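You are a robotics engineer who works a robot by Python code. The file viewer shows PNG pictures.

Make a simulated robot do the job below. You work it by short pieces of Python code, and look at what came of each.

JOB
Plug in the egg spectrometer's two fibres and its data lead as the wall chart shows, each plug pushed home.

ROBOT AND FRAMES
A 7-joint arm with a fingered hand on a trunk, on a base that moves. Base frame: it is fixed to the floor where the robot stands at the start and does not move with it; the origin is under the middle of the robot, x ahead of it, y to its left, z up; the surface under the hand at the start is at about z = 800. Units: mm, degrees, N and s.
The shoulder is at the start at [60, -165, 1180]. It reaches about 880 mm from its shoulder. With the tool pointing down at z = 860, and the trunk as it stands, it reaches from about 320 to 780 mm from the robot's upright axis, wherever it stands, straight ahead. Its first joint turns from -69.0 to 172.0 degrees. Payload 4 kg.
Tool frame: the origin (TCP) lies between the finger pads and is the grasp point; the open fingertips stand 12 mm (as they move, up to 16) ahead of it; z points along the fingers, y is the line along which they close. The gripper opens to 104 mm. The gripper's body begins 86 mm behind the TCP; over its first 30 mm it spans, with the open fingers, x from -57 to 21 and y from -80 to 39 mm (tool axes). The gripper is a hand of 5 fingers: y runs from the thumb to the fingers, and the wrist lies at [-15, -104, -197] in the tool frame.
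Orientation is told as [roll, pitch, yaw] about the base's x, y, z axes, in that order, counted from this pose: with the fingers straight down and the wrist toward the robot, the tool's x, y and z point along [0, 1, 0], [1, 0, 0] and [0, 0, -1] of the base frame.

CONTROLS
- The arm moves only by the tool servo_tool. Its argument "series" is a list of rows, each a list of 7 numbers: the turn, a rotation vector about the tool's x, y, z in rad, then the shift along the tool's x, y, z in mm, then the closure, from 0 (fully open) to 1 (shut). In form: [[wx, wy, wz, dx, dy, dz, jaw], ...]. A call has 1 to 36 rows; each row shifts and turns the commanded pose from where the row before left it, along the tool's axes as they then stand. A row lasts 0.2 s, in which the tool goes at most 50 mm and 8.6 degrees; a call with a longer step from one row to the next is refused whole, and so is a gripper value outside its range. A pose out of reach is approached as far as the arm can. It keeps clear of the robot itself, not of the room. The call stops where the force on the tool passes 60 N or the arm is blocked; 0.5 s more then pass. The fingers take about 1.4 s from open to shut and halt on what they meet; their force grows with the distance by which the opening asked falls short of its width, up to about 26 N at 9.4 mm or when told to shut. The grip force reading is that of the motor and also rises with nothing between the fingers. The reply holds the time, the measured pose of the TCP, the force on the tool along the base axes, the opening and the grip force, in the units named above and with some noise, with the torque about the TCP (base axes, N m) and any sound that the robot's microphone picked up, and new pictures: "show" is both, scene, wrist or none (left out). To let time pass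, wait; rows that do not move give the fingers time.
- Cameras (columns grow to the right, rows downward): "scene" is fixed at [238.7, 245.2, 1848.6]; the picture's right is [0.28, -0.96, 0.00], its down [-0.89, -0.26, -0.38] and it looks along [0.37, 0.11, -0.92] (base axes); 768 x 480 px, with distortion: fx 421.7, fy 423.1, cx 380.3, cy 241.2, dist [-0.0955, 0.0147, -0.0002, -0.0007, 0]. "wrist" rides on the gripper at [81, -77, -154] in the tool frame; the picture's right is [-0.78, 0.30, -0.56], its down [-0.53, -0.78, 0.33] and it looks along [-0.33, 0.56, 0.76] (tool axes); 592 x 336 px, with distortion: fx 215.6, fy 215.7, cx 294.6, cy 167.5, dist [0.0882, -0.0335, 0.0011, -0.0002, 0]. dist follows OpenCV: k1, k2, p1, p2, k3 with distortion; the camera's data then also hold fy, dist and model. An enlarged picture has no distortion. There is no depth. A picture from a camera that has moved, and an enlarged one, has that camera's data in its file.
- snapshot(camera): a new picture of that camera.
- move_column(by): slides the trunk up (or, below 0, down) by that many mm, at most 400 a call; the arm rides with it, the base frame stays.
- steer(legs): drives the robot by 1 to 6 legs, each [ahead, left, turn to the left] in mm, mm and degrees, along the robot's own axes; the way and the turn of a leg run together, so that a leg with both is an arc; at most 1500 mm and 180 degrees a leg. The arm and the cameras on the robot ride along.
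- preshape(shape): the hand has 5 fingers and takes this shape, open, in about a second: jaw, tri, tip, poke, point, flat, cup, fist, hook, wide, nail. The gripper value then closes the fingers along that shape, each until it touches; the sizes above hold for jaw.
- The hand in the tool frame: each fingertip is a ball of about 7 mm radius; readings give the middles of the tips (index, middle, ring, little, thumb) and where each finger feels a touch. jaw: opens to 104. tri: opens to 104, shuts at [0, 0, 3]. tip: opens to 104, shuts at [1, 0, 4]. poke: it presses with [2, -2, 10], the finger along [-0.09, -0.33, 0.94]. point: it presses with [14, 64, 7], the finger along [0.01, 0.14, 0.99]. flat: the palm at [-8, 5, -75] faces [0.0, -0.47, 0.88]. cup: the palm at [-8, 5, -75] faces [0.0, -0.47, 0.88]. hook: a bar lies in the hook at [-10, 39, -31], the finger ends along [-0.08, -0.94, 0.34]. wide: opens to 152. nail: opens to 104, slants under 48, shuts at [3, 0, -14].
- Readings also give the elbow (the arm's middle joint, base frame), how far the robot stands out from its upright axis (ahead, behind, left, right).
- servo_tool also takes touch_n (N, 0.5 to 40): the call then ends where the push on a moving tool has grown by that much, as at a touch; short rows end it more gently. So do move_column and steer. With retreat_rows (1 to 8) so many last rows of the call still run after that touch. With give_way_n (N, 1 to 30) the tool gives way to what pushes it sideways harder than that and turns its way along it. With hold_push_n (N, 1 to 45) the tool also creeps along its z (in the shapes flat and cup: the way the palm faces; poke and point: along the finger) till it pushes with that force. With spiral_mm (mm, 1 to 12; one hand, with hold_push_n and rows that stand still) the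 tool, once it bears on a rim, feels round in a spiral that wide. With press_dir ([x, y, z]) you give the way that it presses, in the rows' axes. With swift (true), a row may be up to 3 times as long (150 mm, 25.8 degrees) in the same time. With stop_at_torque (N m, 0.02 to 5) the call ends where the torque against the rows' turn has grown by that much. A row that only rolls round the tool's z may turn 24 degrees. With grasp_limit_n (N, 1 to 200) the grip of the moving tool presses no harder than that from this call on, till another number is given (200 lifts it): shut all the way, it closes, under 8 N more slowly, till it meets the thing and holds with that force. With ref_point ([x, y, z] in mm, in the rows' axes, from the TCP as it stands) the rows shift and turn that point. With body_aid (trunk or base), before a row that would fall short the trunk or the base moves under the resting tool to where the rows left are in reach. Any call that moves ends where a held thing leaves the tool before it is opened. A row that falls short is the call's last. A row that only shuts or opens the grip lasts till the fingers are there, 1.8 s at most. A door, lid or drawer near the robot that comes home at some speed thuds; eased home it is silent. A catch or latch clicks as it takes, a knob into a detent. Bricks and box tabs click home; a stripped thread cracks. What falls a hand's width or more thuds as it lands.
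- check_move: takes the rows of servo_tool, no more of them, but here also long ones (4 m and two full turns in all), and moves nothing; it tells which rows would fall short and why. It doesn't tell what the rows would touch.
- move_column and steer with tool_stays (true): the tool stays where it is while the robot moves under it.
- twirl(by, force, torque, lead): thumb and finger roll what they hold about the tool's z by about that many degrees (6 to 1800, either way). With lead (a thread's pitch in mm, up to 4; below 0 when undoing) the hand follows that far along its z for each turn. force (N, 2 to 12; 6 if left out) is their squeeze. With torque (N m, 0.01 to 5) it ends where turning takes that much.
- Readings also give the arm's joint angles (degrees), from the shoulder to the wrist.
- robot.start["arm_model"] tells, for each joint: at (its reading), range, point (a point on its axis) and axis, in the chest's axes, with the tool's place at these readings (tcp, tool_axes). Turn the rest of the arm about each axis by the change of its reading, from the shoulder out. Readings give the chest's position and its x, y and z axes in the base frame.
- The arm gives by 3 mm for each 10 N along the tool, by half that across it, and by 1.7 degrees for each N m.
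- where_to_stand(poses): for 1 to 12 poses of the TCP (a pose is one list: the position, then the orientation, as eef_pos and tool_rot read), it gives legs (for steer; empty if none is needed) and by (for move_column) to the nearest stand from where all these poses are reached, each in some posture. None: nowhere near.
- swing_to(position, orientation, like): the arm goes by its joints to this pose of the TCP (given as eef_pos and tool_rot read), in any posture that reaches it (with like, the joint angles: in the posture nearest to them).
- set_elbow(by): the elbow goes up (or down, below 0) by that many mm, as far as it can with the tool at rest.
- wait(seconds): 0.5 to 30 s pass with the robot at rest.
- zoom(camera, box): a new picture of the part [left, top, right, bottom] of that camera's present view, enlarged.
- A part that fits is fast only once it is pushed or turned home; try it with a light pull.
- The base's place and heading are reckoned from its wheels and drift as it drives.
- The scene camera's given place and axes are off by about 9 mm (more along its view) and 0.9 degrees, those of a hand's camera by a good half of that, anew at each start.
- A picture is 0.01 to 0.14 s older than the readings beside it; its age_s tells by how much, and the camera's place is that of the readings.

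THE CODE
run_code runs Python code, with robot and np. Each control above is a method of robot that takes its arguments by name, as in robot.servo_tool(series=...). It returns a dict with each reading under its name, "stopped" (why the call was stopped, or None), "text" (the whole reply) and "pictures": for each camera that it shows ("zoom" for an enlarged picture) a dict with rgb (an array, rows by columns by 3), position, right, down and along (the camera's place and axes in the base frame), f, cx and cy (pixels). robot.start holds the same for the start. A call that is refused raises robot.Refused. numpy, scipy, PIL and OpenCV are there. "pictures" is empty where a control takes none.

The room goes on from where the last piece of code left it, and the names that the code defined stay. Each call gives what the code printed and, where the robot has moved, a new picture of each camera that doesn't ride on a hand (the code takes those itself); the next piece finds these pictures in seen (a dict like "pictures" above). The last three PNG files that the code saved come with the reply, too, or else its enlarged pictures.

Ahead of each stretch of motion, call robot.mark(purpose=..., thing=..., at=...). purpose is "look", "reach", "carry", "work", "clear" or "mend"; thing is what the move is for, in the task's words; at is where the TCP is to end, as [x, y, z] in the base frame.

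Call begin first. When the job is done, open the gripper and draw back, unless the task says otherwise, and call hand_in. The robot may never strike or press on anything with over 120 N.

Request:
begin()

```text
The code runs in /workdir/runs/start0.
time: 0.0
eef_pos: [216.2, 226.9, 1247.5]
tool_rot: [0.0, 0.1, 0.0]
ft_force: [-0.1, -0.5, 0.6]
wrist_torque: [0.0, -0.01, 0.02]
opening: 103.7
finger_force: 0.0
shape: jaw
fingertips: [[5.8, 57.2, 2.6], [-11.3, 59.4, 4.2], [-28.6, 58.3, 0.4], [-43.2, 57.5, -18.9], [-0.2, -59.7, 2.0]]
joint angles: [135.1, -15.3, -63.6, 98.1, 102.0, -112.6, 117.7]
elbow: [281.9, -58.9, 1416.3]
trunk travel left (down, up): [-675.0, 235.0]
robot x, y, heading: [1.2, -2.8, -0.3]
stands out: [365.0, 240.0, 262.0, 240.0]
chest position: [2.3, -0.0, 1180.3]
chest axes: [[1.0, 0.0, -0.0014], [0.0, 1.0, -0.0001], [0.0014, 0.0001, 1.0]]
at 0 s; pictures: scene
```

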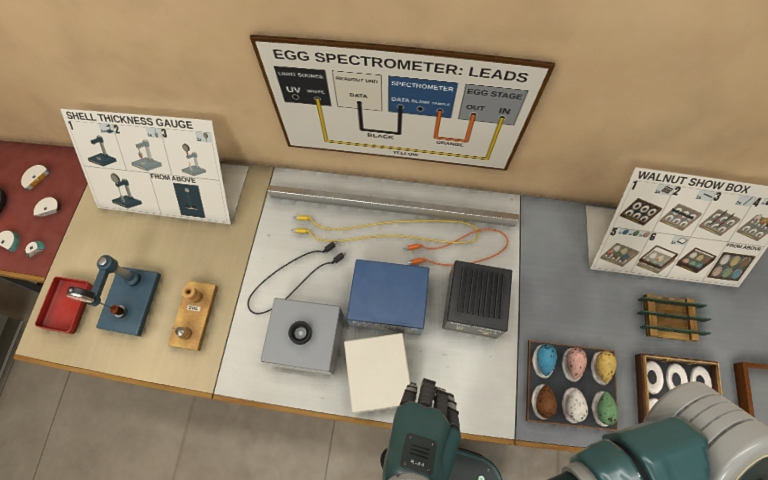

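```python
import json
from PIL import Image
print(robot.start.keys())
print({k:v for k,v in robot.start.items() if k not in ('pictures',)})
p=robot.start['pictures']['scene']
print({k:v for k,v in p.items() if k!='rgb'})
r=robot.zoom(camera='scene',box=[240,20,570,190]); Image.fromarray(r['pictures']['zoom']['rgb']).save('a.png')
print({k:v for k,v in r['pictures']['zoom'].items() if k!='rgb'}, r['pictures']['zoom']['rgb'].shape)
r=robot.zoom(camera='scene',box=[230,180,540,420]); Image.fromarray(r['pictures']['zoom']['rgb']).save('b.png')
r=robot.snapshot(camera='wrist'); Image.fromarray(r['pictures']['wrist']['rgb']).save('c.png')
print({k:v for k,v in r['pictures']['wrist'].items() if k!='rgb'})
```

```text
dict_keys(['stopped', 'text', 'time', 'eef_pos', 'tool_rot', 'ft_force', 'wrist_torque', 'opening', 'finger_force', 'shape', 'fingertips', 'joint angles', 'elbow', 'trunk travel left (down, up)', 'robot x, y, heading', 'stands out', 'chest position', 'chest axes', 'pictures', 'arm_model'])
{'stopped': None, 'text': 'time: 0.0\neef_pos: [216.2, 226.9, 1247.5]\ntool_rot: [0.0, 0.1, 0.0]\nft_force: [-0.1, -0.5, 0.6]\nwrist_torque: [0.0, -0.01, 0.02]\nopening: 103.7\nfinger_force: 0.0\nshape: jaw\nfingertips: [[5.8, 57.2, 2.6], [-11.3, 59.4, 4.2], [-28.6, 58.3, 0.4], [-43.2, 57.5, -18.9], [-0.2, -59.7, 2.0]]\njoint angles: [135.1, -15.3, -63.6, 98.1, 102.0, -112.6, 117.7]\nelbow: [281.9, -58.9, 1416.3]\ntrunk travel left (down, up): [-675.0, 235.0]\nrobot x, y, heading: [1.2, -2.8, -0.3]\nstands out: [365.0, 240.0, 262.0, 240.0]\nchest position: [2.3, -0.0, 1180.3]\nchest axes: [[1.0, 0.0, -0.0014], [0.0, 1.0, -0.0001], [0.0014, 0.0001, 1.0]]', 'time': 0.0, 'eef_pos': [216.2, 226.9, 1247.5], 'tool_rot': [0.0, 0.1, 0.0], 'ft_force': [-0.1, -0.5, 0.6], 'wrist_torque': [0.0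, -0.01, 0.02], 'opening': 103.7, 'finger_force': 0.0, 'shape': 'jaw', 'fingertips': [[5.8, 57.2, 2.6], [-11.3, 59.4, 4.2], [-28.6, 58.3, 0.4], [-43.2, 57.5, -18.9], [-0.2, -59.7, 2.0]], 'joint angles': [135.1, -15.3, -63.6, 98.1, 102.0, -112.6, 117.7], 'elbow': [281.9, -58.9, 1416.3], 'trunk travel left (down, up)': [-675.0, 235.0], 'robot x, y, heading': [1.2, -2.8, -0.3], 'stands out': [365.0, 240.0, 262.0, 240.0], 'chest position': [2.3, -0.0, 1180.3], 'chest axes': [[1.0, 0.0, -0.0014], [0.0, 1.0, -0.0001], [0.0014, 0.0001, 1.0]], 'arm_model': {'at': [135.09, -15.28, -63.55, 98.14, 101.99, -112.56, 117.66], 'range': [[-66.0, 170.0], [-23.0, 147.0], [-147.0, 147.0], [2.0, 144.0], [-164.0, 164.0], [-115.0, 115.0], [-172.0, 172.0]], 'point': [[58.3, -95.2, 0.0], [58.3, -165.2, 0.0], [127.7, -138.3, 69.7], [279.9, -58.3, 235.5], [233.3, 33.1, 254.4], [108.5, 211.0, 264.9], [141.6, 211.0, 221.1]], 'axis': [[0.0, -1.0, -0.0001], [0.7092, 0.0001, -0.705], [0.6801, 0.2634, 0.6841], [-0.5522, -0.4297, 0.7144], [-0.5737, 0.8176, 0.0484], [0.7064, 0.464, 0.5344], [0.6029, 0.001, -0.7978]], 'slides': [False, False, False, False, False, False, False], 'tcp': [213.2, 226.2, 67.9], 'tool_axes': [[-0.0004, 1.0, 0.001], [1.0, 0.0004, 0.0014], [0.0014, 0.001, -1.0]]}}
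{'position': array([ 238.7,  245.2, 1848.6]), 'right': array([ 0.2822, -0.9594,  0.    ]), 'down': array([-0.8858, -0.2605, -0.3841]), 'along': array([ 0.3685,  0.1084, -0.9233]), 'f': 421.7, 'cx': 380.3, 'cy': 241.2, 'fy': 423.1, 'dist': array([-0.0955,  0.0147, -0.0002, -0.0007,  0.    ]), 'model': 'radial', 'age_s': 0.038}
{'position': array([ 238.7,  245.2, 1848.6]), 'right': array([ 0.2822, -0.9594,  0.    ]), 'down': array([-0.8858, -0.2605, -0.3841]), 'along': array([ 0.3685,  0.1084, -0.9233]), 'f': 939.9, 'cx': 324.1, 'cy': 554.6, 'age_s': 0.038} (480, 768, 3)
{'position': array([ 139.5,  308.5, 1402. ]), 'right': array([ 0.2965, -0.7758,  0.557 ]), 'down': array([-0.7776, -0.5347, -0.3309]), 'along': array([ 0.5545, -0.335 , -0.7618]), 'f': 215.6, 'cx': 294.6, 'cy': 167.5, 'fy': 215.7, 'dist': array([ 0.0882, -0.0335,  0.0011, -0.0002,  0.    ]), 'model': 'radial', 'age_s': 0.049}
at 0 s; pictures: a.png, b.png, c.png
```

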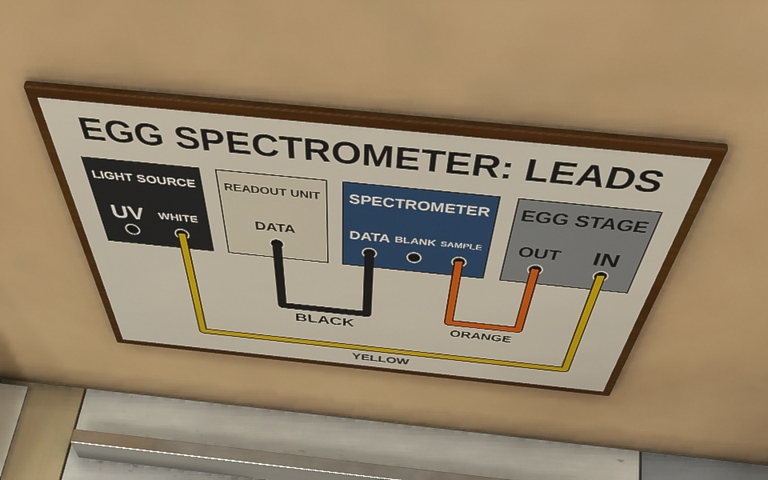

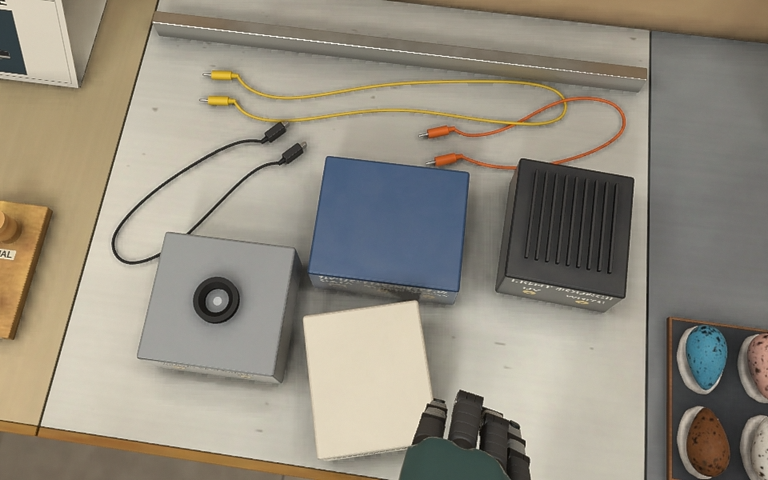

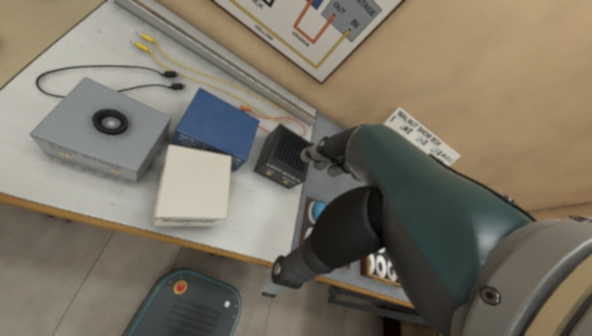

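```python
Z={}
def zoom(cam,box,name):
    r=robot.zoom(camera=cam,box=box); p=r['pictures']['zoom']; Image.fromarray(p['rgb']).save(name+'.png'); Z[name]=p; return p
zoom('scene',[335,295,447,365],'z1')
zoom('scene',[425,290,521,350],'z2')
zoom('scene',[250,330,426,440],'z3')
```

```text
at 0 s; pictures: z1.png, z2.png, z3.png
```

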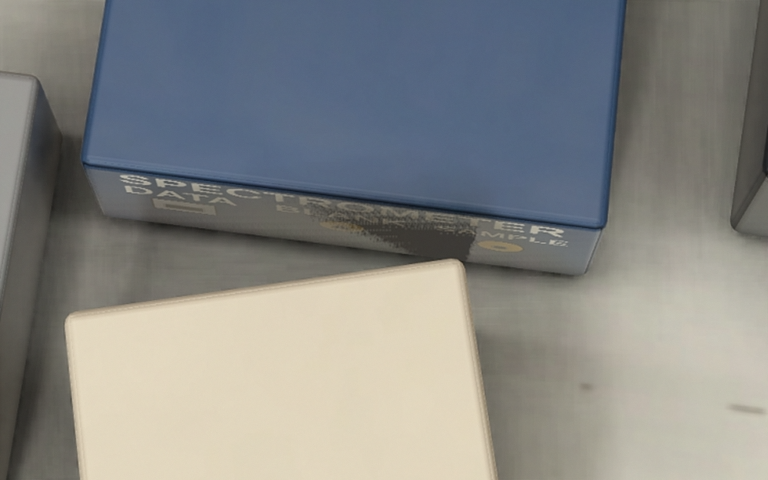

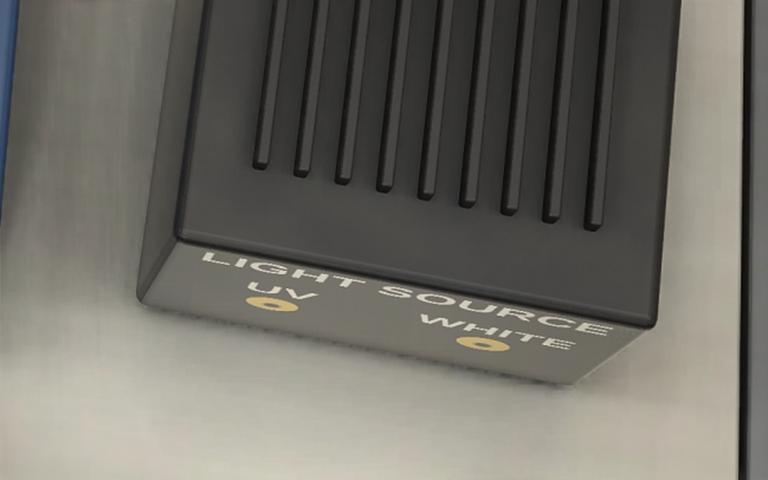

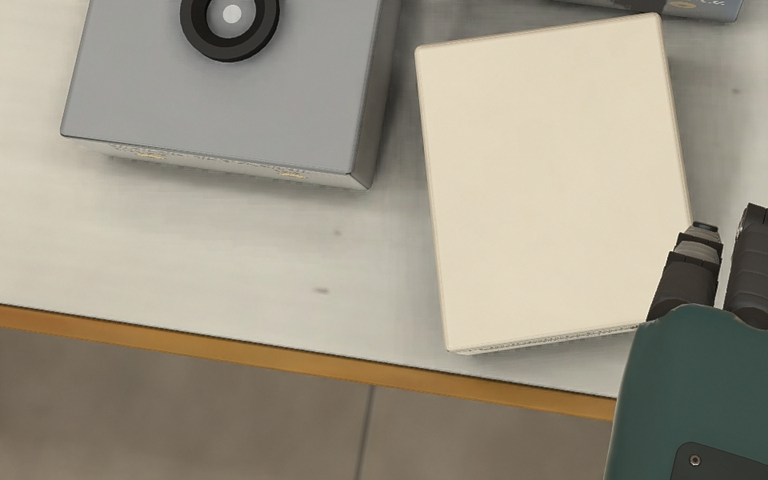

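```python
zoom('scene',[270,200,390,275],'z4')
zoom('scene',[390,205,518,285],'z5')
zoom('wrist',[20,70,330,246],'z6')
```

```text
at 0 s; pictures: z4.png, z5.png, z6.png
```

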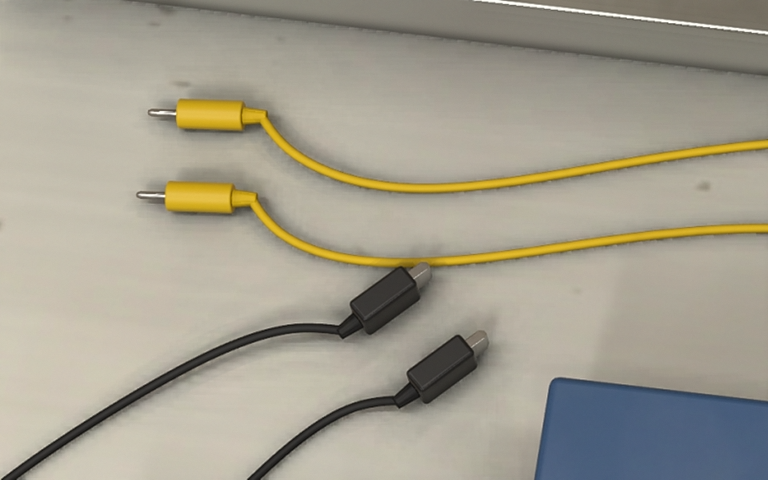

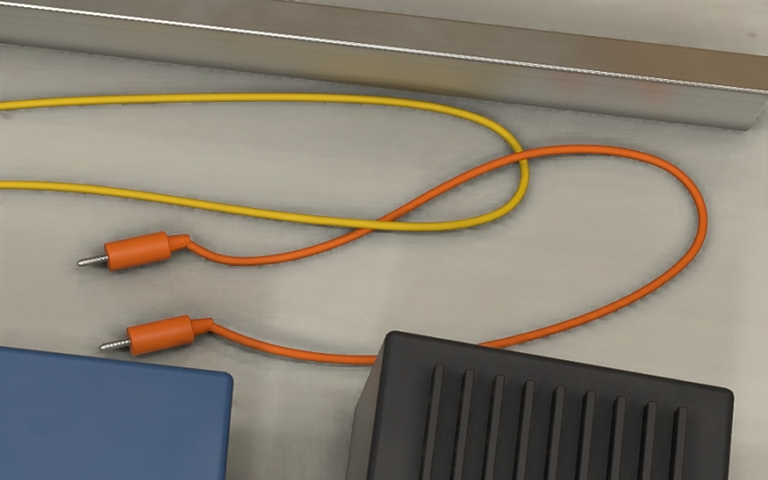

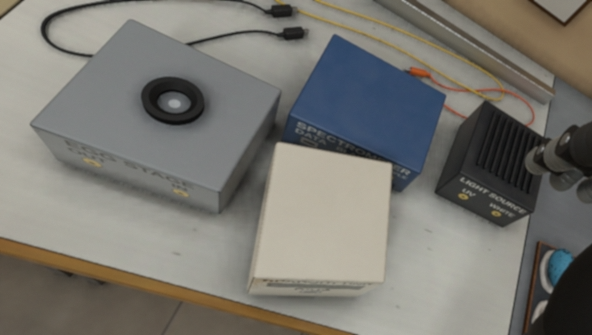

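```python
import cv2
from scipy.spatial.transform import Rotation as Rot
np.set_printoptions(precision=1,suppress=True,linewidth=160)
def ray(p,u,v):
    f=p['f']; fy=p.get('fy',f)
    if 'dist' in p and p['dist'] is not None:
        K=np.array([[f,0,p['cx']],[0,fy,p['cy']],[0,0,1.]])
        x,y=cv2.undistortPointsIter(np.array([[[u,v]]],float),K,np.array(p['dist'],float),None,None,(3,100,1e-9))[0,0]
    else:
        x,y=(u-p['cx'])/f,(v-p['cy'])/fy
    d=x*np.array(p['right'])+y*np.array(p['down'])+np.array(p['along'])
    return np.array(p['position'],float),d/np.linalg.norm(d)
def onz(p,u,v,z):
    o,d=ray(p,u,v); return o+d*(z-o[2])/d[2]
def proj(p,X):
    X=np.atleast_2d(X)-p['position']
    c=np.stack([X@p['right'],X@p['down'],X@p['along']],1)
    f=p['f']; fy=p.get('fy',f)
    K=np.array([[f,0,p['cx']],[0,fy,p['cy']],[0,0,1.]])
    D=np.array(p['dist'],float) if p.get('dist') is not None else np.zeros(5)
    return cv2.projectPoints(c,np.zeros(3),np.zeros(3),K,D)[0][:,0,:].squeeze()
def tri(obs):
    A=np.zeros((3,3));b=np.zeros(3);rs=[]
    for p,u,v in obs:
        o,d=ray(p,u,v);M=np.eye(3)-np.outer(d,d);A+=M;b+=M@o;rs.append((o,M))
    X=np.linalg.solve(A,b)
    return X,[float(np.linalg.norm(M@(X-o))) for o,M in rs]
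B=zoom('scene',[230,180,540,420],'b')
W=Z['z6']
pts={'egg FL':((138,357),(31,124)),'egg FR':((276,376),(220,192)),'egg BR':((297,248),(281,90)),'egg BL':((166,233),(129,19)),
'ro BL':((303,316),(275,142)),'ro BR':((417,301),(392,163)),'ro FL':((317,459),(251,278)),
'sp BL':((327,156),(335,35)),'sp BR':((470,172),(446,95)),'sp FL':((308,273),(289,115)),'sp FR':((459,292),(419,173)),
'ls BL':((520,159),(486,101)),'ls FL':((498,277),(460,171)),'ls FR':((625,299),(532,212)),
'blk1':((276,132),(283,11)),'blk2':((292,153),(293,33))}
for k,(a,b) in pts.items():
    print(k,*tri([(B,*a),(W,*b)]))
for uv in [(40,428),(400,470),(155,15),(645,85),(650,30),(645,470)]:
    print(uv,onz(B,*uv,800))
```

```text
egg FL [263.1 533.4 909. ] [9.476104441528088, 9.47610444152806]
egg FR [293.2 389.5 871.6] [11.652904702393627, 11.652904702393489]
egg BR [440.7 413.2 874. ] [11.672217789962085, 11.672217789961964]
egg BL [406.9 563.5 892.4] [10.26857569255408, 10.268575692554139]
ro BL [363.2 376.6 899.9] [10.65106945957322, 10.651069459573106]
ro BR [419.3 254.9 899.8] [9.230563483123268, 9.230563483123234]
ro FL [226.5 315.5 860.7] [8.830520326767319, 8.830520326767333]
sp BL [564.8 412.6 872.7] [9.784451915383759, 9.78445191538393]
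sp BR [600.2 234.2 866.4] [10.132063305897015, 10.132063305897034]
sp FL [416.8 389.6 871.9] [9.902280109078491, 9.902280109078474]
sp FR [452.9 209.9 856.7] [9.966366651690649, 9.966366651690635]
ls BL [628.9 176.1 881.9] [7.645399651570185, 7.6453996515701474]
ls FL [474.7 167.9 890.8] [5.904875725630786, 5.904875725630825]
ls FR [499.3  17.1 868.3] [8.218135195846743, 8.21813519584677]
blk1 [600.1 501.8 804.1] [10.419997406894822, 10.419997406894758]
blk2 [578.8 471.9 800.4] [10.506427465342654, 10.506427465342512]
(40, 428) [163.2 638.8 800. ]
(400, 470) [240.1 213.5 800. ]
(155, 15) [727.7 721.7 800. ]
(645, 85) [817.4  17.6 800. ]
(650, 30) [906.8  24.8 800. ]
(645, 470) [321.3 -62.4 800. ]
at 0 s; pictures: b.png
```

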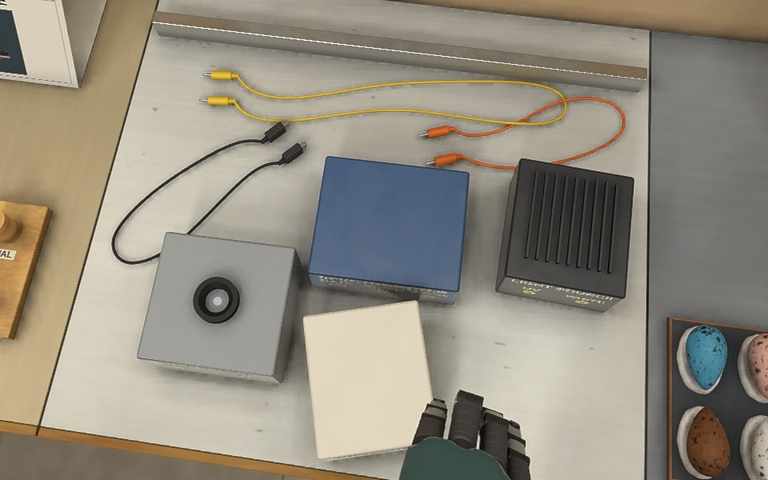

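```python
def height(p,top,bot,z0=800):
    Bm=onz(p,*bot,z0); o,d=ray(p,*top)
    t=((Bm-o)[:2]@d[:2])/(d[:2]@d[:2]); T=o+t*d
    return Bm,T
for k,(p,t,b) in {'eggFR':(Z['z3'],(350,174),(370,189)),'lsFL':(Z['z2'],(177,238),(138,298)),'lsFR':(Z['z2'],(655,328),(575,385)),'spFL':(Z['z1'],(83,163),(104,214)),'spFR':(Z['z1'],(607,227),(587,275)),'roFL':(Z['z3'],(447,349),(462,354))}.items():
    print(k,*height(p,t,b))
for k,(p,a,b,c,d) in {'y1':(Z['z4'],(148,114),(178,114),(244,116),(266,117)),'y2':(Z['z4'],(137,195),(166,196),(234,198),(257,199)),
 'k1':(Z['z4'],(428,270),(410,283),(360,319),(342,332)),'k2':(Z['z4'],(485,338),(467,351),(417,388),(398,402)),
 'o1':(Z['z5'],(78,264),(107,258),(168,245),(189,241)),'o2':(Z['z5'],(100,348),(130,342),(191,329),(212,325))}.items():
    P=[onz(p,*q,806.5) for q in (a,b,c,d)]
    dd=P[0]-P[3]
    print(k,(P[1]+P[2])/2,[round(np.linalg.norm(P[i]-P[i+1]),1) for i in range(3)],np.degrees(np.arctan2(dd[1],dd[0])))
def plen(p,L):
    P=np.array([onz(p,*q,802) for q in L]); return np.linalg.norm(np.diff(P,axis=0),axis=1).sum()
print('black',plen(B,[(263,140),(235,143),(200,160),(160,187),(125,220),(113,243),(120,260),(140,263),(160,254),(190,232),(225,197),(255,170),(280,162)]))
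print('yellow',plen(B,[(238,76),(255,92),(280,98),(350,93),(420,85),(490,82),(535,84),(562,95),(565,115),(545,124),(490,119),(420,111),(350,116),(285,123),(255,118),(235,101)]))
print('orange',plen(B,[(455,129),(475,135),(505,129),(540,110),(570,99),(605,100),(624,120),(615,137),(590,151),(555,162),(510,167),(485,165),(462,156)]))
zoom('wrist',[150,110,250,166],'z7')
zoom('wrist',[140,180,240,236],'z8')
zoom('wrist',[40,130,150,192],'z9')
```

```text
eggFR [293.4 377.9 800. ] [292.6 378.3 895.4]
lsFL [476.5 153.7 800. ] [476.8 154.5 888.6]
lsFR [488.7  15.3 800. ] [489.5  16.1 891.9]
spFL [415.3 376.2 800. ] [414.6 377.2 889.7]
spFR [443.9 200.4 800. ] [444.2 201.6 887.6]
roFL [225.2 301.  800. ] [227.  301.4 935.8]
y1 [660.8 591.8 806.5] [np.float64(12.9), np.float64(28.5), np.float64(9.5)] 104.77980340876648
y2 [623.2 582.7 806.5] [np.float64(12.4), np.float64(29.0), np.float64(9.8)] 104.307283168814
k1 [600.4 491.7 806.5] [np.float64(9.4), np.float64(25.9), np.float64(9.3)] -34.774451301795736
k2 [578.1 459.1 806.5] [np.float64(9.3), np.float64(25.9), np.float64(9.7)] -34.67913690401114
o1 [663.3 278.8 806.5] [np.float64(13.4), np.float64(28.3), np.float64(9.7)] 118.88847267796554
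o2 [627.4 258.9 806.5] [np.float64(13.6), np.float64(27.9), np.float64(9.6)] 118.60836011170782
black 525.4764006581972
yellow 974.1368992698484
orange 512.3633464854662
at 0 s; pictures: z7.png, z8.png, z9.png
```

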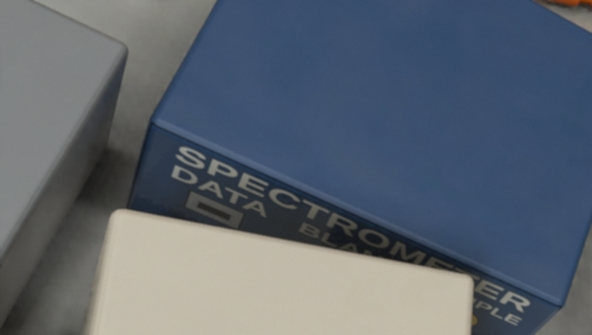

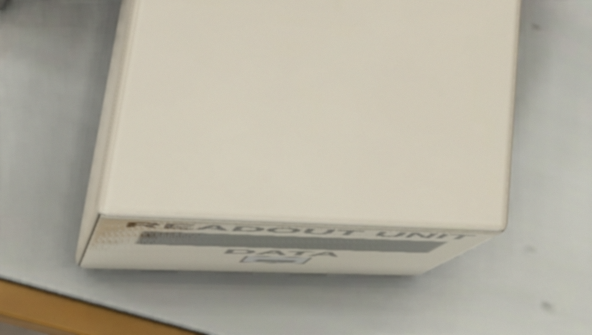

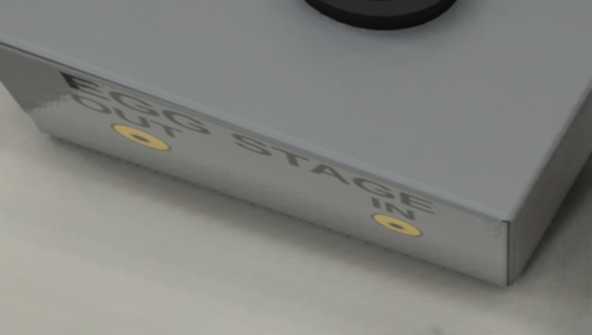

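```python
from scipy.optimize import least_squares
AM=robot.start['arm_model']
q0=np.array(AM['at']); PT=np.array(AM['point']); AX=np.array(AM['axis']); AX/=np.linalg.norm(AX,axis=1)[:,None]
RNG=np.array(AM['range']); TCP0=np.array(AM['tcp']); TA0=np.array(AM['tool_axes']).T
R0=np.array([[0,1,0],[1,0,0],[0,0,-1.]]).T
def rpy2R(rpy): return Rot.from_euler('xyz',rpy,degrees=True).as_matrix()@R0
def R2rpy(R): return Rot.from_matrix(R@R0.T).as_euler('xyz',degrees=True)
def rod(a,t):
    K=np.array([[0,-a[2],a[1]],[a[2],0,-a[0]],[-a[1],a[0],0]]); return np.eye(3)+np.sin(t)*K+(1-np.cos(t))*K@K
def fk(q,full=False):
    R=np.eye(3);t=np.zeros(3);P=[];A=[]
    for i in range(7):
        P.append(R@PT[i]+t);A.append(R@AX[i])
        Ri=rod(AX[i],np.radians(q[i]-q0[i])); t=R@(PT[i]-Ri@PT[i])+t; R=R@Ri
    p=R@TCP0+t; Rt=R@TA0
    if full: return p,Rt,np.array(P),np.array(A)
    return p,Rt
def ik(p,R,q,iters=60,mid=0.02):
    q=np.array(q,float); c=RNG.mean(1); h=(RNG[:,1]-RNG[:,0])/2
    for it in range(iters):
        pp,RR,P,A=fk(q,True)
        e=np.r_[p-pp,200*Rot.from_matrix(R@RR.T).as_rotvec()]
        J=np.vstack([np.cross(A,pp-P).T,200*A.T])
        Jp=J.T@np.linalg.inv(J@J.T+25*np.eye(6))
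        g=-((q-c)/h)**5
        dq=Jp@e+(np.eye(7)-np.linalg.pinv(J)@J)@g*(mid*10 if it<iters-8 else 0)
        dq=np.degrees(dq); m=np.abs(dq).max()
        if m>20: dq*=20/m
        q=np.clip(q+dq,RNG[:,0],RNG[:,1])
    pp,RR=fk(q); err=np.linalg.norm(np.r_[p-pp,200*Rot.from_matrix(R@RR.T).as_rotvec()])
    return q,err
def Rz(a): return Rot.from_euler('z',a,degrees=True).as_matrix()
def tochest(stand,p,R):
    x,y,h,z=stand; Q=Rz(h); return Q.T@(np.array(p)-[x,y,z]),Q.T@R
def margin(q): return np.minimum(q-RNG[:,0],RNG[:,1]-q).min()
p,R,P,A=fk(q0,True); print(P, np.linalg.norm(P[3]-P[1]),np.linalg.norm(P[5]-P[3]), R.T@(P[5]-p), R.T@A[6])
poses={'y2':([623,583,811],14),'y1':([661,592,811],15),'o1':([663,279,811],29),'o2':([627,259,811],29),'k1':([600,492,811],-125),'k2':([578,459,811],-125),
'WHITE':([470,50,845],-85),'IN':([265,410,845],-80),'OUT':([250,495,845],-80),'SAMPLE':([420,228,845],-81),'DATA':([403,340,845],-81),'RO':([215,230,845],-66)}
print(robot.where_to_stand(poses=[list(p)+[0,0,y] for p,y in poses.values()])['text'])
import time
t=time.time()
rng=np.random.default_rng(0)
for stand in [(-100,450,0,1180),(-50,600,-30,1180),(-50,500,-20,1300),(0,600,-45,1180)]:
    print(stand)
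    for k,(p,y) in poses.items():
        pc,Rc=tochest(stand,p,rpy2R([0,0,y])); best=[]
        for s in [q0,[40,30,0,70,0,0,0],[40,30,-30,70,90,-60,0],[40,30,-30,70,-90,60,0]]:
            q,e=ik(pc,Rc,s)
            if e<1: best.append((round(margin(q)),q.round()))
        best.sort(key=lambda a:-a[0]); print('  ',k,best[:2])
print(time.time()-t)
```

```text
[[  58.3  -95.2    0. ]
 [  58.3 -165.2    0. ]
 [ 127.7 -138.3   69.7]
 [ 279.9  -58.3  235.5]
 [ 233.3   33.1  254.4]
 [ 108.5  211.   264.9]
 [ 141.6  211.   221.1]] 340.57953549795087 320.569508843246 [ -15.  -104.4 -197.2] [-0.   0.6  0.8]
legs: [[75.0, 375.0, 0.0], [0.0, 0.0, 60.0]]
by: 100.0
(-100, 450, 0, 1180)
   y2 [(14, array([ 70.,  -9., -81.,  31.,  49., -48.,  36.])), (14, array([ 68.,  -9., -70.,  31.,  40., -50.,  33.]))]
   y1 []
   o1 [(28, array([ 69.,  20., -68.,  30.,  84., -46., -29.])), (28, array([ 65.,  17., -48.,  30.,  67., -51., -30.]))]
   o2 [(48, array([ 66.,  31., -72.,  50.,  82., -45., -18.])), (48, array([ 58.,  27., -49.,  50.,  66., -53., -21.]))]
   k1 []
   k2 []
   WHITE [(28, array([  84.,   53., -105.,   82., -124.,   87.,  -59.])), (22, array([ 74.,  54., -90.,  82.,  49., -93., 117.]))]
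   IN [(21, array([  98.,    9., -124.,  117.,  -93.,   94.,    7.]))]
   OUT [(18, array([  97.,   -5., -120.,  107.,  -86.,   95.,    9.]))]
   SAMPLE [(20, array([  92.,   39., -116.,  100., -115.,   95.,  -34.])), (12, array([  82.,   42., -103.,  100.,   58., -103.,  142.]))]
   DATA [(20, array([  95.,   22., -121.,   98., -103.,   95.,  -21.])), (12, array([  87.,   25., -110.,   98.,   69., -103.,  157.]))]
   RO [(1, array([ -13.,  -12.,   -4.,  143.,  -48., -105.,   42.])), (1, array([  86.,   54., -124.,  143., -133.,  106.,  -18.]))]
(-50, 600, -30, 1180)
   y2 [(1, array([ 67., -22., -83.,  35.,  54., -46.,  19.])), (1, array([ 66., -22., -80.,  35.,  51., -47.,  18.]))]
   y1 []
   o1 []
   o2 []
   k1 []
   k2 []
   WHITE [(40, array([  84.,   22., -107.,   52., -121.,   72.,  -83.])), (36, array([ 75.,  23., -85.,  52.,  42., -79.,  91.]))]
   IN [(21, array([  99.,    5., -125.,  123., -108.,   92.,  -10.])), (8, array([  86.,   12., -114.,  123.,   63., -107.,  164.]))]
   OUT [(13, array([  98.,  -10., -122.,  119., -100.,   94.,   -0.]))]
   SAMPLE [(29, array([  90.,   22., -114.,   89., -122.,   86.,  -54.])), (20, array([ 79.,  25., -98.,  89.,  47., -95., 119.]))]
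   DATA [(25, array([  94.,   10., -118.,   95., -114.,   90.,  -39.])), (15, array([  84.,   14., -106.,   95.,   56., -100.,  136.]))]
   RO [(11, array([ 64.,  58., -91., 133.,  29., -98., 113.])), (11, array([  -1.,   -2.,   -5.,  133.,  -25., -101.,   28.]))]
(-50, 500, -20, 1300)
   y2 []
   y1 []
   o1 []
   o2 []
   k1 []
   k2 []
   WHITE [(35, array([  74.,   28., -110.,   62., -129.,   73.,  -62.])), (34, array([ 60.,  29., -83.,  62.,  33., -81., 109.]))]
   IN [(18, array([  77.,   -2., -128.,  107., -116.,   97.,    1.])), (8, array([ -14.,  -15.,  -39.,  107.,  -59., -102.,   82.]))]
   OUT [(9, array([  72.,  -14., -125.,   99., -112.,  101.,    4.])), (2, array([ -16.,  -21.,  -48.,   99.,  -64., -105.,   91.]))]
   SAMPLE [(29, array([  77.,   20., -118.,   86., -128.,   86.,  -38.])), (18, array([ 17.,  -5., -20.,  86., -36., -97.,  75.]))]
   DATA [(24, array([  77.,    5., -121.,   86., -121.,   91.,  -26.])), (11, array([  13.,  -12.,  -31.,   86.,  -42., -103.,   84.]))]
   RO [(17, array([-21.,   5., -16., 127., -34., -87.,  59.])), (17, array([-17.,  14., -23., 127., -29., -93.,  68.]))]
(0, 600, -45, 1180)
   y2 []
   y1 []
   o1 []
   o2 []
   k1 []
   k2 []
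   WHITE [(32, array([ 75.,   9., -86.,  51.,  40., -79.,  89.])), (31, array([  84.,    8., -108.,   51., -122.,   71.,  -84.]))]
   IN [(16, array([  99.,   -7., -123.,  124., -110.,   93.,  -11.])), (7, array([  85.,    1., -115.,  124.,   60., -108.,  162.]))]
   OUT [(3, array([  95.,  -20., -119.,  121., -103.,   98.,   -1.])), (2, array([ -26.,  -21.,  -61.,  121.,  -74., -103.,   57.]))]
   SAMPLE [(31, array([  91.,    9., -115.,   89., -122.,   84.,  -55.])), (20, array([  79.,   12., -100.,   89.,   46.,  -95.,  117.]))]
   DATA [(20, array([  94.,   -3., -118.,   97., -115.,   90.,  -39.])), (15, array([  83.,    2., -107.,   97.,   55., -100.,  135.]))]
   RO [(11, array([ 66.,  48., -95., 133.,  27., -97., 108.])), (11, array([  -1.,   -1.,  -17.,  133.,  -23., -101.,   26.]))]
6.889973163604736
at 0 s; pictures: scene
```

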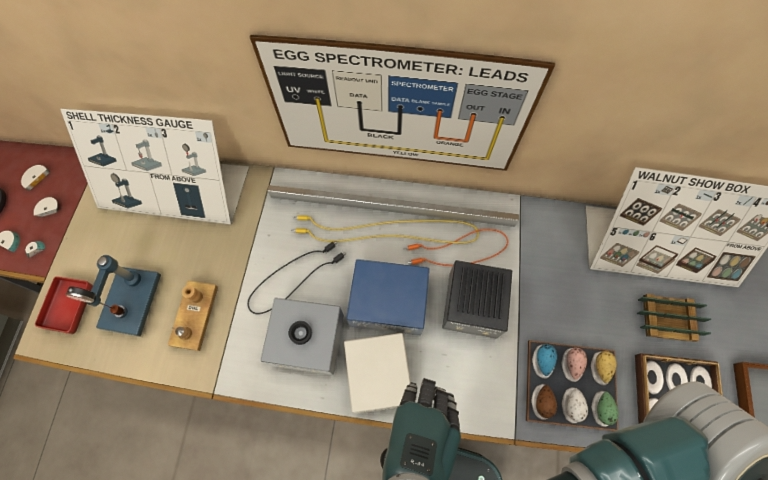

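```python
zoom('scene',[345,370,521,480],'h1')
zoom('wrist',[240,100,592,336],'h2')
zoom('scene',[310,228,360,270],'h3')
Rt=rpy2R(robot.start['tool_rot']);pt=np.array(robot.start['eef_pos'])
F=np.array(robot.start['fingertips'])@Rt.T+pt
print(proj(Z['h1'],F)); print(proj(Z['h2'],F))
```

```text
[[225.7  88.5]
 [276.5  97.4]
 [326.9 115.9]
 [376.1 129.8]
 [142.8 480.5]]
[[178.9  79.9]
 [196.2  91.4]
 [216.5 103.4]
 [250.  106.6]
 [126.2 260.7]]
at 0 s; pictures: h1.png, h2.png, h3.png
```

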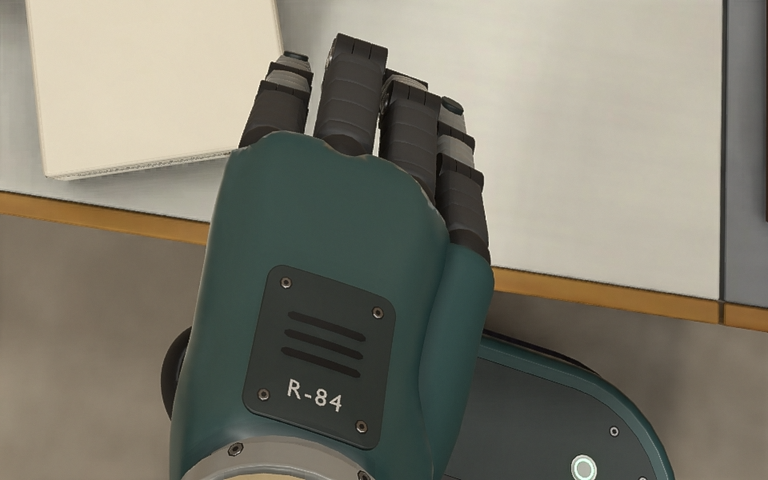

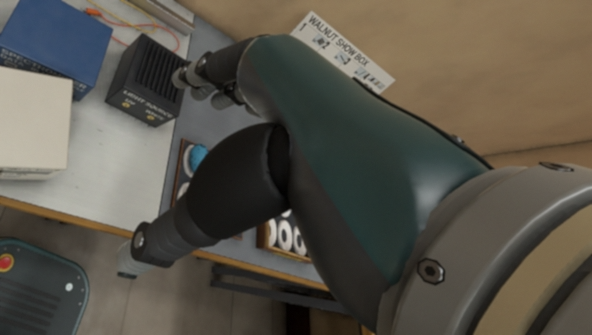

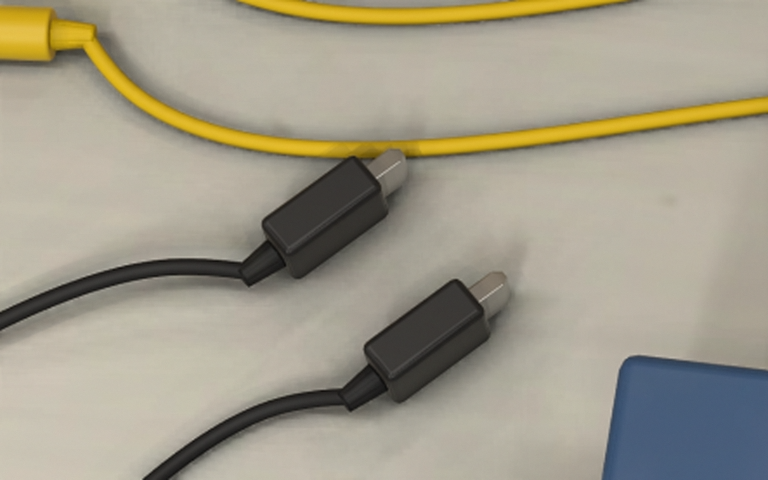

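```python
zoom('wrist',[0,160,310,336],'f1')
zoom('wrist',[280,230,467,336],'f2')
zoom('scene',[0,330,400,480],'f3')
Wf=robot.snapshot(camera='wrist')['pictures']['wrist']
for uv in [(55,213),(330,298),(400,320),(185,268),(0,195),(0,335),(100,230)]:
    print(uv,onz(Wf,*uv,0))
```

```text
(55, 213) [227.8 679.6   0. ]
(330, 298) [ 374.  -940.9    0. ]
(400, 320) [  464.3 -1739.9     0. ]
(185, 268) [208.9  78.5   0. ]
(0, 195) [210.9 867.    0. ]
(0, 335) [-202.7  544.5    0. ]
(100, 230) [230.1 502.7   0. ]
at 0 s; pictures: f1.png, f2.png, f3.png
```

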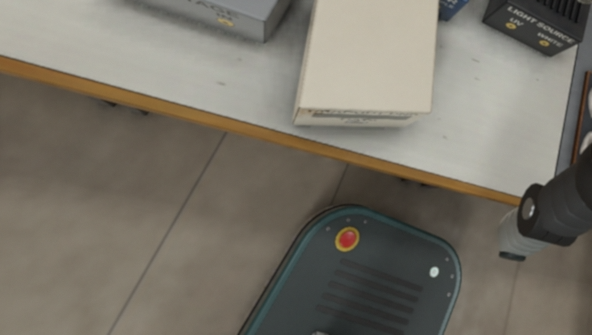

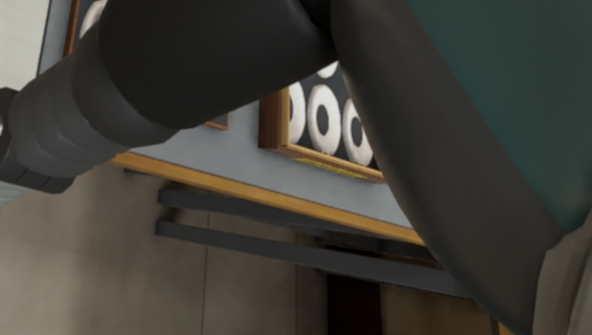

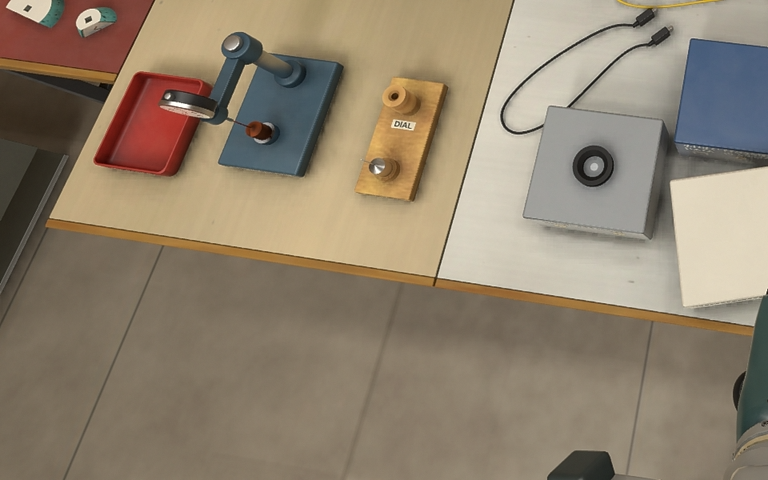

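```python
pf=Z['f1']
for uv in [(110,105),(143,112),(403,181),(425,186)]: print('foot',onz(pf,*uv,0))
def grip_R(yaw,theta=0,roll=0):
    # yaw: heading of the plug's axis; theta: hand leans back; roll: hand leans to the fingers' side
    a=np.array([np.cos(np.radians(yaw)),np.sin(np.radians(yaw)),0]); z=np.array([0,0,-1.]); y=np.cross(z,a)
    R=np.stack([a,y,z],1)
    return R@rod([1,0,0],np.radians(roll))@rod([0,1,0],np.radians(theta))
R=grip_R(0,30,20); print(R.T@[1,0,0], R@[-15,-104,-197], grip_R(0,30,0)@[-15,-104,-197])
# analytic-ish sampling over the elbow's swivel: list all solutions of a pose
def allsol(pc,Rc,seeds):
    out=[]
    for s in seeds:
        q,e=ik(pc,Rc,s,iters=25)
        if e<1.5: out.append(q)
    return out
seedsA=[[70,20,-70,50,60,-55,0],[75,30,-90,80,45,-90,110],[10,0,-15,100,-35,-90,70]]
picks={'y2':([623,583,811],104),'y1':([661,592,811],105),'o1':([663,279,811],119),'o2':([627,259,811],119),'k1':([600,492,811],-35),'k2':([578,459,811],-35)}
ins={'WHITE':([465,48,845],5),'IN':([262,410,845],10),'OUT':([248,495,845],10),'SAMPLE':([415,228,845],9),'DATA':([398,340,845],9),'RO':([205,240,845],10)}
def evalstand(st,th,verbose=False):
    res={}
    for k,(p,y) in {**picks,**ins}.items():
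        best=(-99,None,None)
        for roll in ([0] if k in picks or k in('DATA','RO') else [0,30]):
            pc,Rc=tochest(st,p,grip_R(y,th,roll))
            w=pc+Rc@[-15,-104,-197]
            if np.linalg.norm(w-PT[1])>662: continue
            for q in allsol(pc,Rc,seedsA):
                if q[5]<0 and margin(q)>best[0]: best=(margin(q),roll,q)
        res[k]=best
        if not verbose and best[0]<0: return -99,res
    return min(b[0] for b in res.values()),res
t=time.time();out=[]
un=np.array([0.984,0.178]);vn=np.array([-0.178,0.984]);e0=np.array([240,213.5])
for th in (0,30):
  for D in (230,300):
    for vv in (100,200,300):
      for h in (-10,15,40,60):
        for z in (1100,1220):
            xy=e0-D*un+vv*vn; st=(xy[0],xy[1],h,z)
            m,res=evalstand(st,th); 
            if m>0: out.append((round(m),th,D,vv,np.round(st)))
out.sort(key=lambda a:-a[0]); [print(o) for o in out[:25]]; print(time.time()-t)
```

```text
foot [207.2 683.4   0. ]
foot [219.4 623.5   0. ]
foot [311.2 -14.7   0. ]
foot [323.4 -83.3   0. ]
[0.9 0.  0.5] [-111.5   41.9  188.8] [-111.5  104.   163.1]
(0, 30, 230, 100, array([  -4.,  271.,   60., 1220.]))
26.621605396270752
at 0 s; pictures: none, as the robot has not moved
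```

```python
seedsB=[[85,30,-110,80,-120,85,-50],[70,20,-70,50,-110,55,150],[10,0,-15,100,140,90,-100]]
def table(st,th,rolls=(0,15,35)):
    print('stand',np.round(st),'theta',th)
    for k,(p,y) in {**picks,**ins}.items():
        s=''
        for roll in ([0] if k in picks or k in('DATA','RO') else rolls):
            pc,Rc=tochest(st,p,grip_R(y,th,roll))
            w=pc+Rc@[-15,-104,-197]
            d=np.linalg.norm(w-PT[1])
            S=allsol(pc,Rc,seedsA+seedsB) if d<665 else []
            A=[q for q in S if q[5]<0]; Bq=[q for q in S if q[5]>0]
            s+=f' | r{roll} d{d:.0f} A{max([margin(q) for q in A],default=-9):.0f} B{max([margin(q) for q in Bq],default=-9):.0f}'
            if roll==0 and A: s+=str(max(A,key=margin).round().astype(int))
        print('  ',k,s)
for st in [(-40,450,10,1100),(-20,330,35,1150)]:
    for th in (0,25): table(st,th)
```

```text
stand [ -40  450   10 1100] theta 0
   y2  | r0 d547 A43 B41[ 78  20 -87  76  48 -65  60]
   y1  | r0 d584 A38 B37[ 78  15 -86  63  51 -61  52]
   o1  | r0 d547 A61 B-9[ 77  55 -86  75  83 -45   2]
   o2  | r0 d516 A59 B-9[ 59  59 -61  85  73 -53   3]
   k1  | r0 d673 A-9 B-9
   k2  | r0 d640 A-9 B3
   WHITE  | r0 d425 A13 B15[  75   81  -84  107   54 -102  119] | r15 d449 A22 B23 | r35 d494 A29 B30
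   IN  | r0 d286 A-9 B8 | r15 d252 A-9 B2 | r35 d224 A-9 B-9
   OUT  | r0 d347 A-9 B20 | r15 d304 A-9 B12 | r35 d257 A-9 B3
   SAMPLE  | r0 d344 A4 B8[  25  -19   18  124  -68 -110   34] | r15 d349 A10 B15 | r35 d373 A26 B26
   DATA  | r0 d356 A2 B13[ 101   41 -113  122   82 -109  170]
   RO  | r0 d145 A-9 B-9
stand [ -40  450   10 1100] theta 25
   y2  | r0 d539 A52 B45[ 72  29 -82  78  60 -44  59]
   y1  | r0 d579 A46 B44[ 73  23 -81  65  68 -43  48]
   o1  | r0 d605 A52 B11[ 67  50 -68  55 112 -57 -20]
   o2  | r0 d576 A53 B9[ 53  54 -47  66 100 -62 -15]
   k1  | r0 d641 A-9 B5
   k2  | r0 d606 A-9 B7
   WHITE  | r0 d359 A23 B22[ 36  94 -54 121  39 -82 143] | r15 d381 A27 B27 | r35 d426 A37 B37
   IN  | r0 d238 A-9 B-9 | r15 d197 A-9 B-9 | r35 d158 A-9 B-9
   OUT  | r0 d308 A-9 B13 | r15 d262 A-9 B4 | r35 d207 A-9 B-9
   SAMPLE  | r0 d271 A5 B5[   8  -10   11  139  -44 -105   59] | r15 d273 A6 B6 | r35 d297 A10 B10
   DATA  | r0 d285 A6 B8[   4  -17  -12  136  -62 -108   70]
   RO  | r0 d99 A-9 B-9
stand [ -20  330   35 1150] theta 0
   y2  | r0 d531 A47 B34[ 72  36 -87  80  41 -68  76]
   y1  | r0 d565 A52 B38[ 73  32 -86  70  44 -63  69]
   o1  | r0 d479 A50 B29[ 46  79 -63  94  62 -40  31]
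   o2  | r0 d445 A42 B32[ -1  49  13 102  46 -70   7]
   k1  | r0 d651 A-9 B4
   k2  | r0 d615 A0 B8[  65  -19   61   50  -87 -115  129]
   WHITE  | r0 d345 A20 B19[ 31 107 -64 124  63 -87 150] | r15 d360 A23 B23 | r35 d400 A28 B28
   IN  | r0 d320 A-9 B15 | r15 d271 A-9 B5 | r35 d217 A-9 B-9
   OUT  | r0 d393 A-9 B19 | r15 d341 A-9 B19 | r35 d277 A-9 B6
   SAMPLE  | r0 d300 A2 B4[  14  -21   28  133  -71 -110   48] | r15 d288 A7 B8 | r35 d296 A10 B10
   DATA  | r0 d341 A-9 B11
   RO  | r0 d163 A-9 B-9
stand [ -20  330   35 1150] theta 25
   y2  | r0 d512 A58 B29[ 50  42 -58  86  39 -52  72]
   y1  | r0 d549 A66 B39[ 67  43 -81  75  51 -40  74]
   o1  | r0 d530 A52 B0[ 32  78 -49  80 112 -35  -5]
   o2  | r0 d501 A49 B2[ -2  49  19  89  75 -66  -2]
   k1  | r0 d633 A2 B5[  59  -18   35   40  -77 -113  153]
   k2  | r0 d597 A3 B7[  81   22 -106   58   84 -112 -155]
   WHITE  | r0 d285 A8 B8[ -10    5   50  136  -19 -100   73] | r15 d297 A10 B10 | r35 d336 A18 B18
   IN  | r0 d300 A-9 B11 | r15 d249 A0 B1 | r35 d190 A-9 B-9
   OUT  | r0 d377 A-9 B16 | r15 d326 A-9 B16 | r35 d261 A0 B3
   SAMPLE  | r0 d241 A-9 B-9 | r15 d222 A-9 B-9 | r35 d226 A-9 B-9
   DATA  | r0 d290 A4 B8[  -5  -19   -7  135  -70 -109   90]
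   RO  | r0 d168 A-9 B-9
at 0 s; pictures: none, as the robot has not moved
```

```python
SIZE={'scene':(768,480),'wrist':(592,336)}
def mosaic(cam,box,scale):
    Wd,Hd=SIZE[cam]; tw,th=Wd/scale,Hd/scale
    l,t,r,b=box; nx=max(1,int(np.ceil((r-l-tw)/(tw*0.85)))+1); ny=max(1,int(np.ceil((b-t-th)/(th*0.85)))+1)
    xs=np.linspace(l,max(l,r-tw),nx); ys=np.linspace(t,max(t,b-th),ny); T=[]
    for y in ys:
        for x in xs:
            x=min(x,Wd-tw); y=min(y,Hd-th)
            T.append(robot.zoom(camera=cam,box=[float(x),float(y),float(x+tw),float(y+th)])['pictures']['zoom'])
    f=float(np.median([p['f'] for p in T]))
    ext=np.array([[(0-p['cx'])/p['f'],(0-p['cy'])/p['f'],(Wd-1-p['cx'])/p['f'],(Hd-1-p['cy'])/p['f']] for p in T])
    cx=-ext[:,0].min()*f; cy=-ext[:,1].min()*f; w=int(ext[:,2].max()*f+cx)+1; h=int(ext[:,3].max()*f+cy)+1
    acc=np.zeros((h,w,3),np.float32); ws=np.zeros((h,w),np.float32)
    wy=np.minimum(np.arange(Hd)+1,Hd-np.arange(Hd)).clip(0,20); wx=np.minimum(np.arange(Wd)+1,Wd-np.arange(Wd)).clip(0,20); wt=np.outer(wy,wx).astype(np.float32)
    for p in T:
        s=f/p['f']; M=np.array([[s,0,cx-s*p['cx']],[0,s,cy-s*p['cy']]])
        a=cv2.warpAffine(wt,M,(w,h)); acc+=cv2.warpAffine(p['rgb'].astype(np.float32),M,(w,h),borderMode=cv2.BORDER_REPLICATE)*a[...,None]; ws+=a
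    out={'rgb':(acc/np.maximum(ws,1e-6)[...,None]).clip(0,255).astype(np.uint8),'f':f,'cx':cx,'cy':cy,'cam':cam}
    for k in ('position','right','down','along'): out[k]=np.mean([p[k] for p in T],0)
    out['spread']=np.std([p['position'] for p in T],0); out['n']=len(T)
    return out
def save(p,name,crop=None,s=1):
    im=p['rgb'] if isinstance(p,dict) else p
    if crop: im=im[crop[1]:crop[3],crop[0]:crop[2]]
    if s!=1: im=cv2.resize(im,None,fx=s,fy=s,interpolation=cv2.INTER_CUBIC if s>1 else cv2.INTER_AREA)
    Image.fromarray(im).save(name+'.png')
M={}
t=time.time()
M['s0']=mosaic('scene',[235,185,530,425],4)
M['w0']=mosaic('wrist',[20,20,330,240],4)
print(time.time()-t,[(m['rgb'].shape,m['spread'],m['n'],m['f']) for m in M.values()])
save(M['s0'],'s0');save(M['w0'],'w0')
```

```text
11.03866195678711 [((966, 1205, 3), array([0., 0., 0.]), 6, 1657.05), ((877, 1220, 3), array([0., 0., 0.]), 9, 878.9)]
at 0 s; pictures: s0.png, w0.png
```

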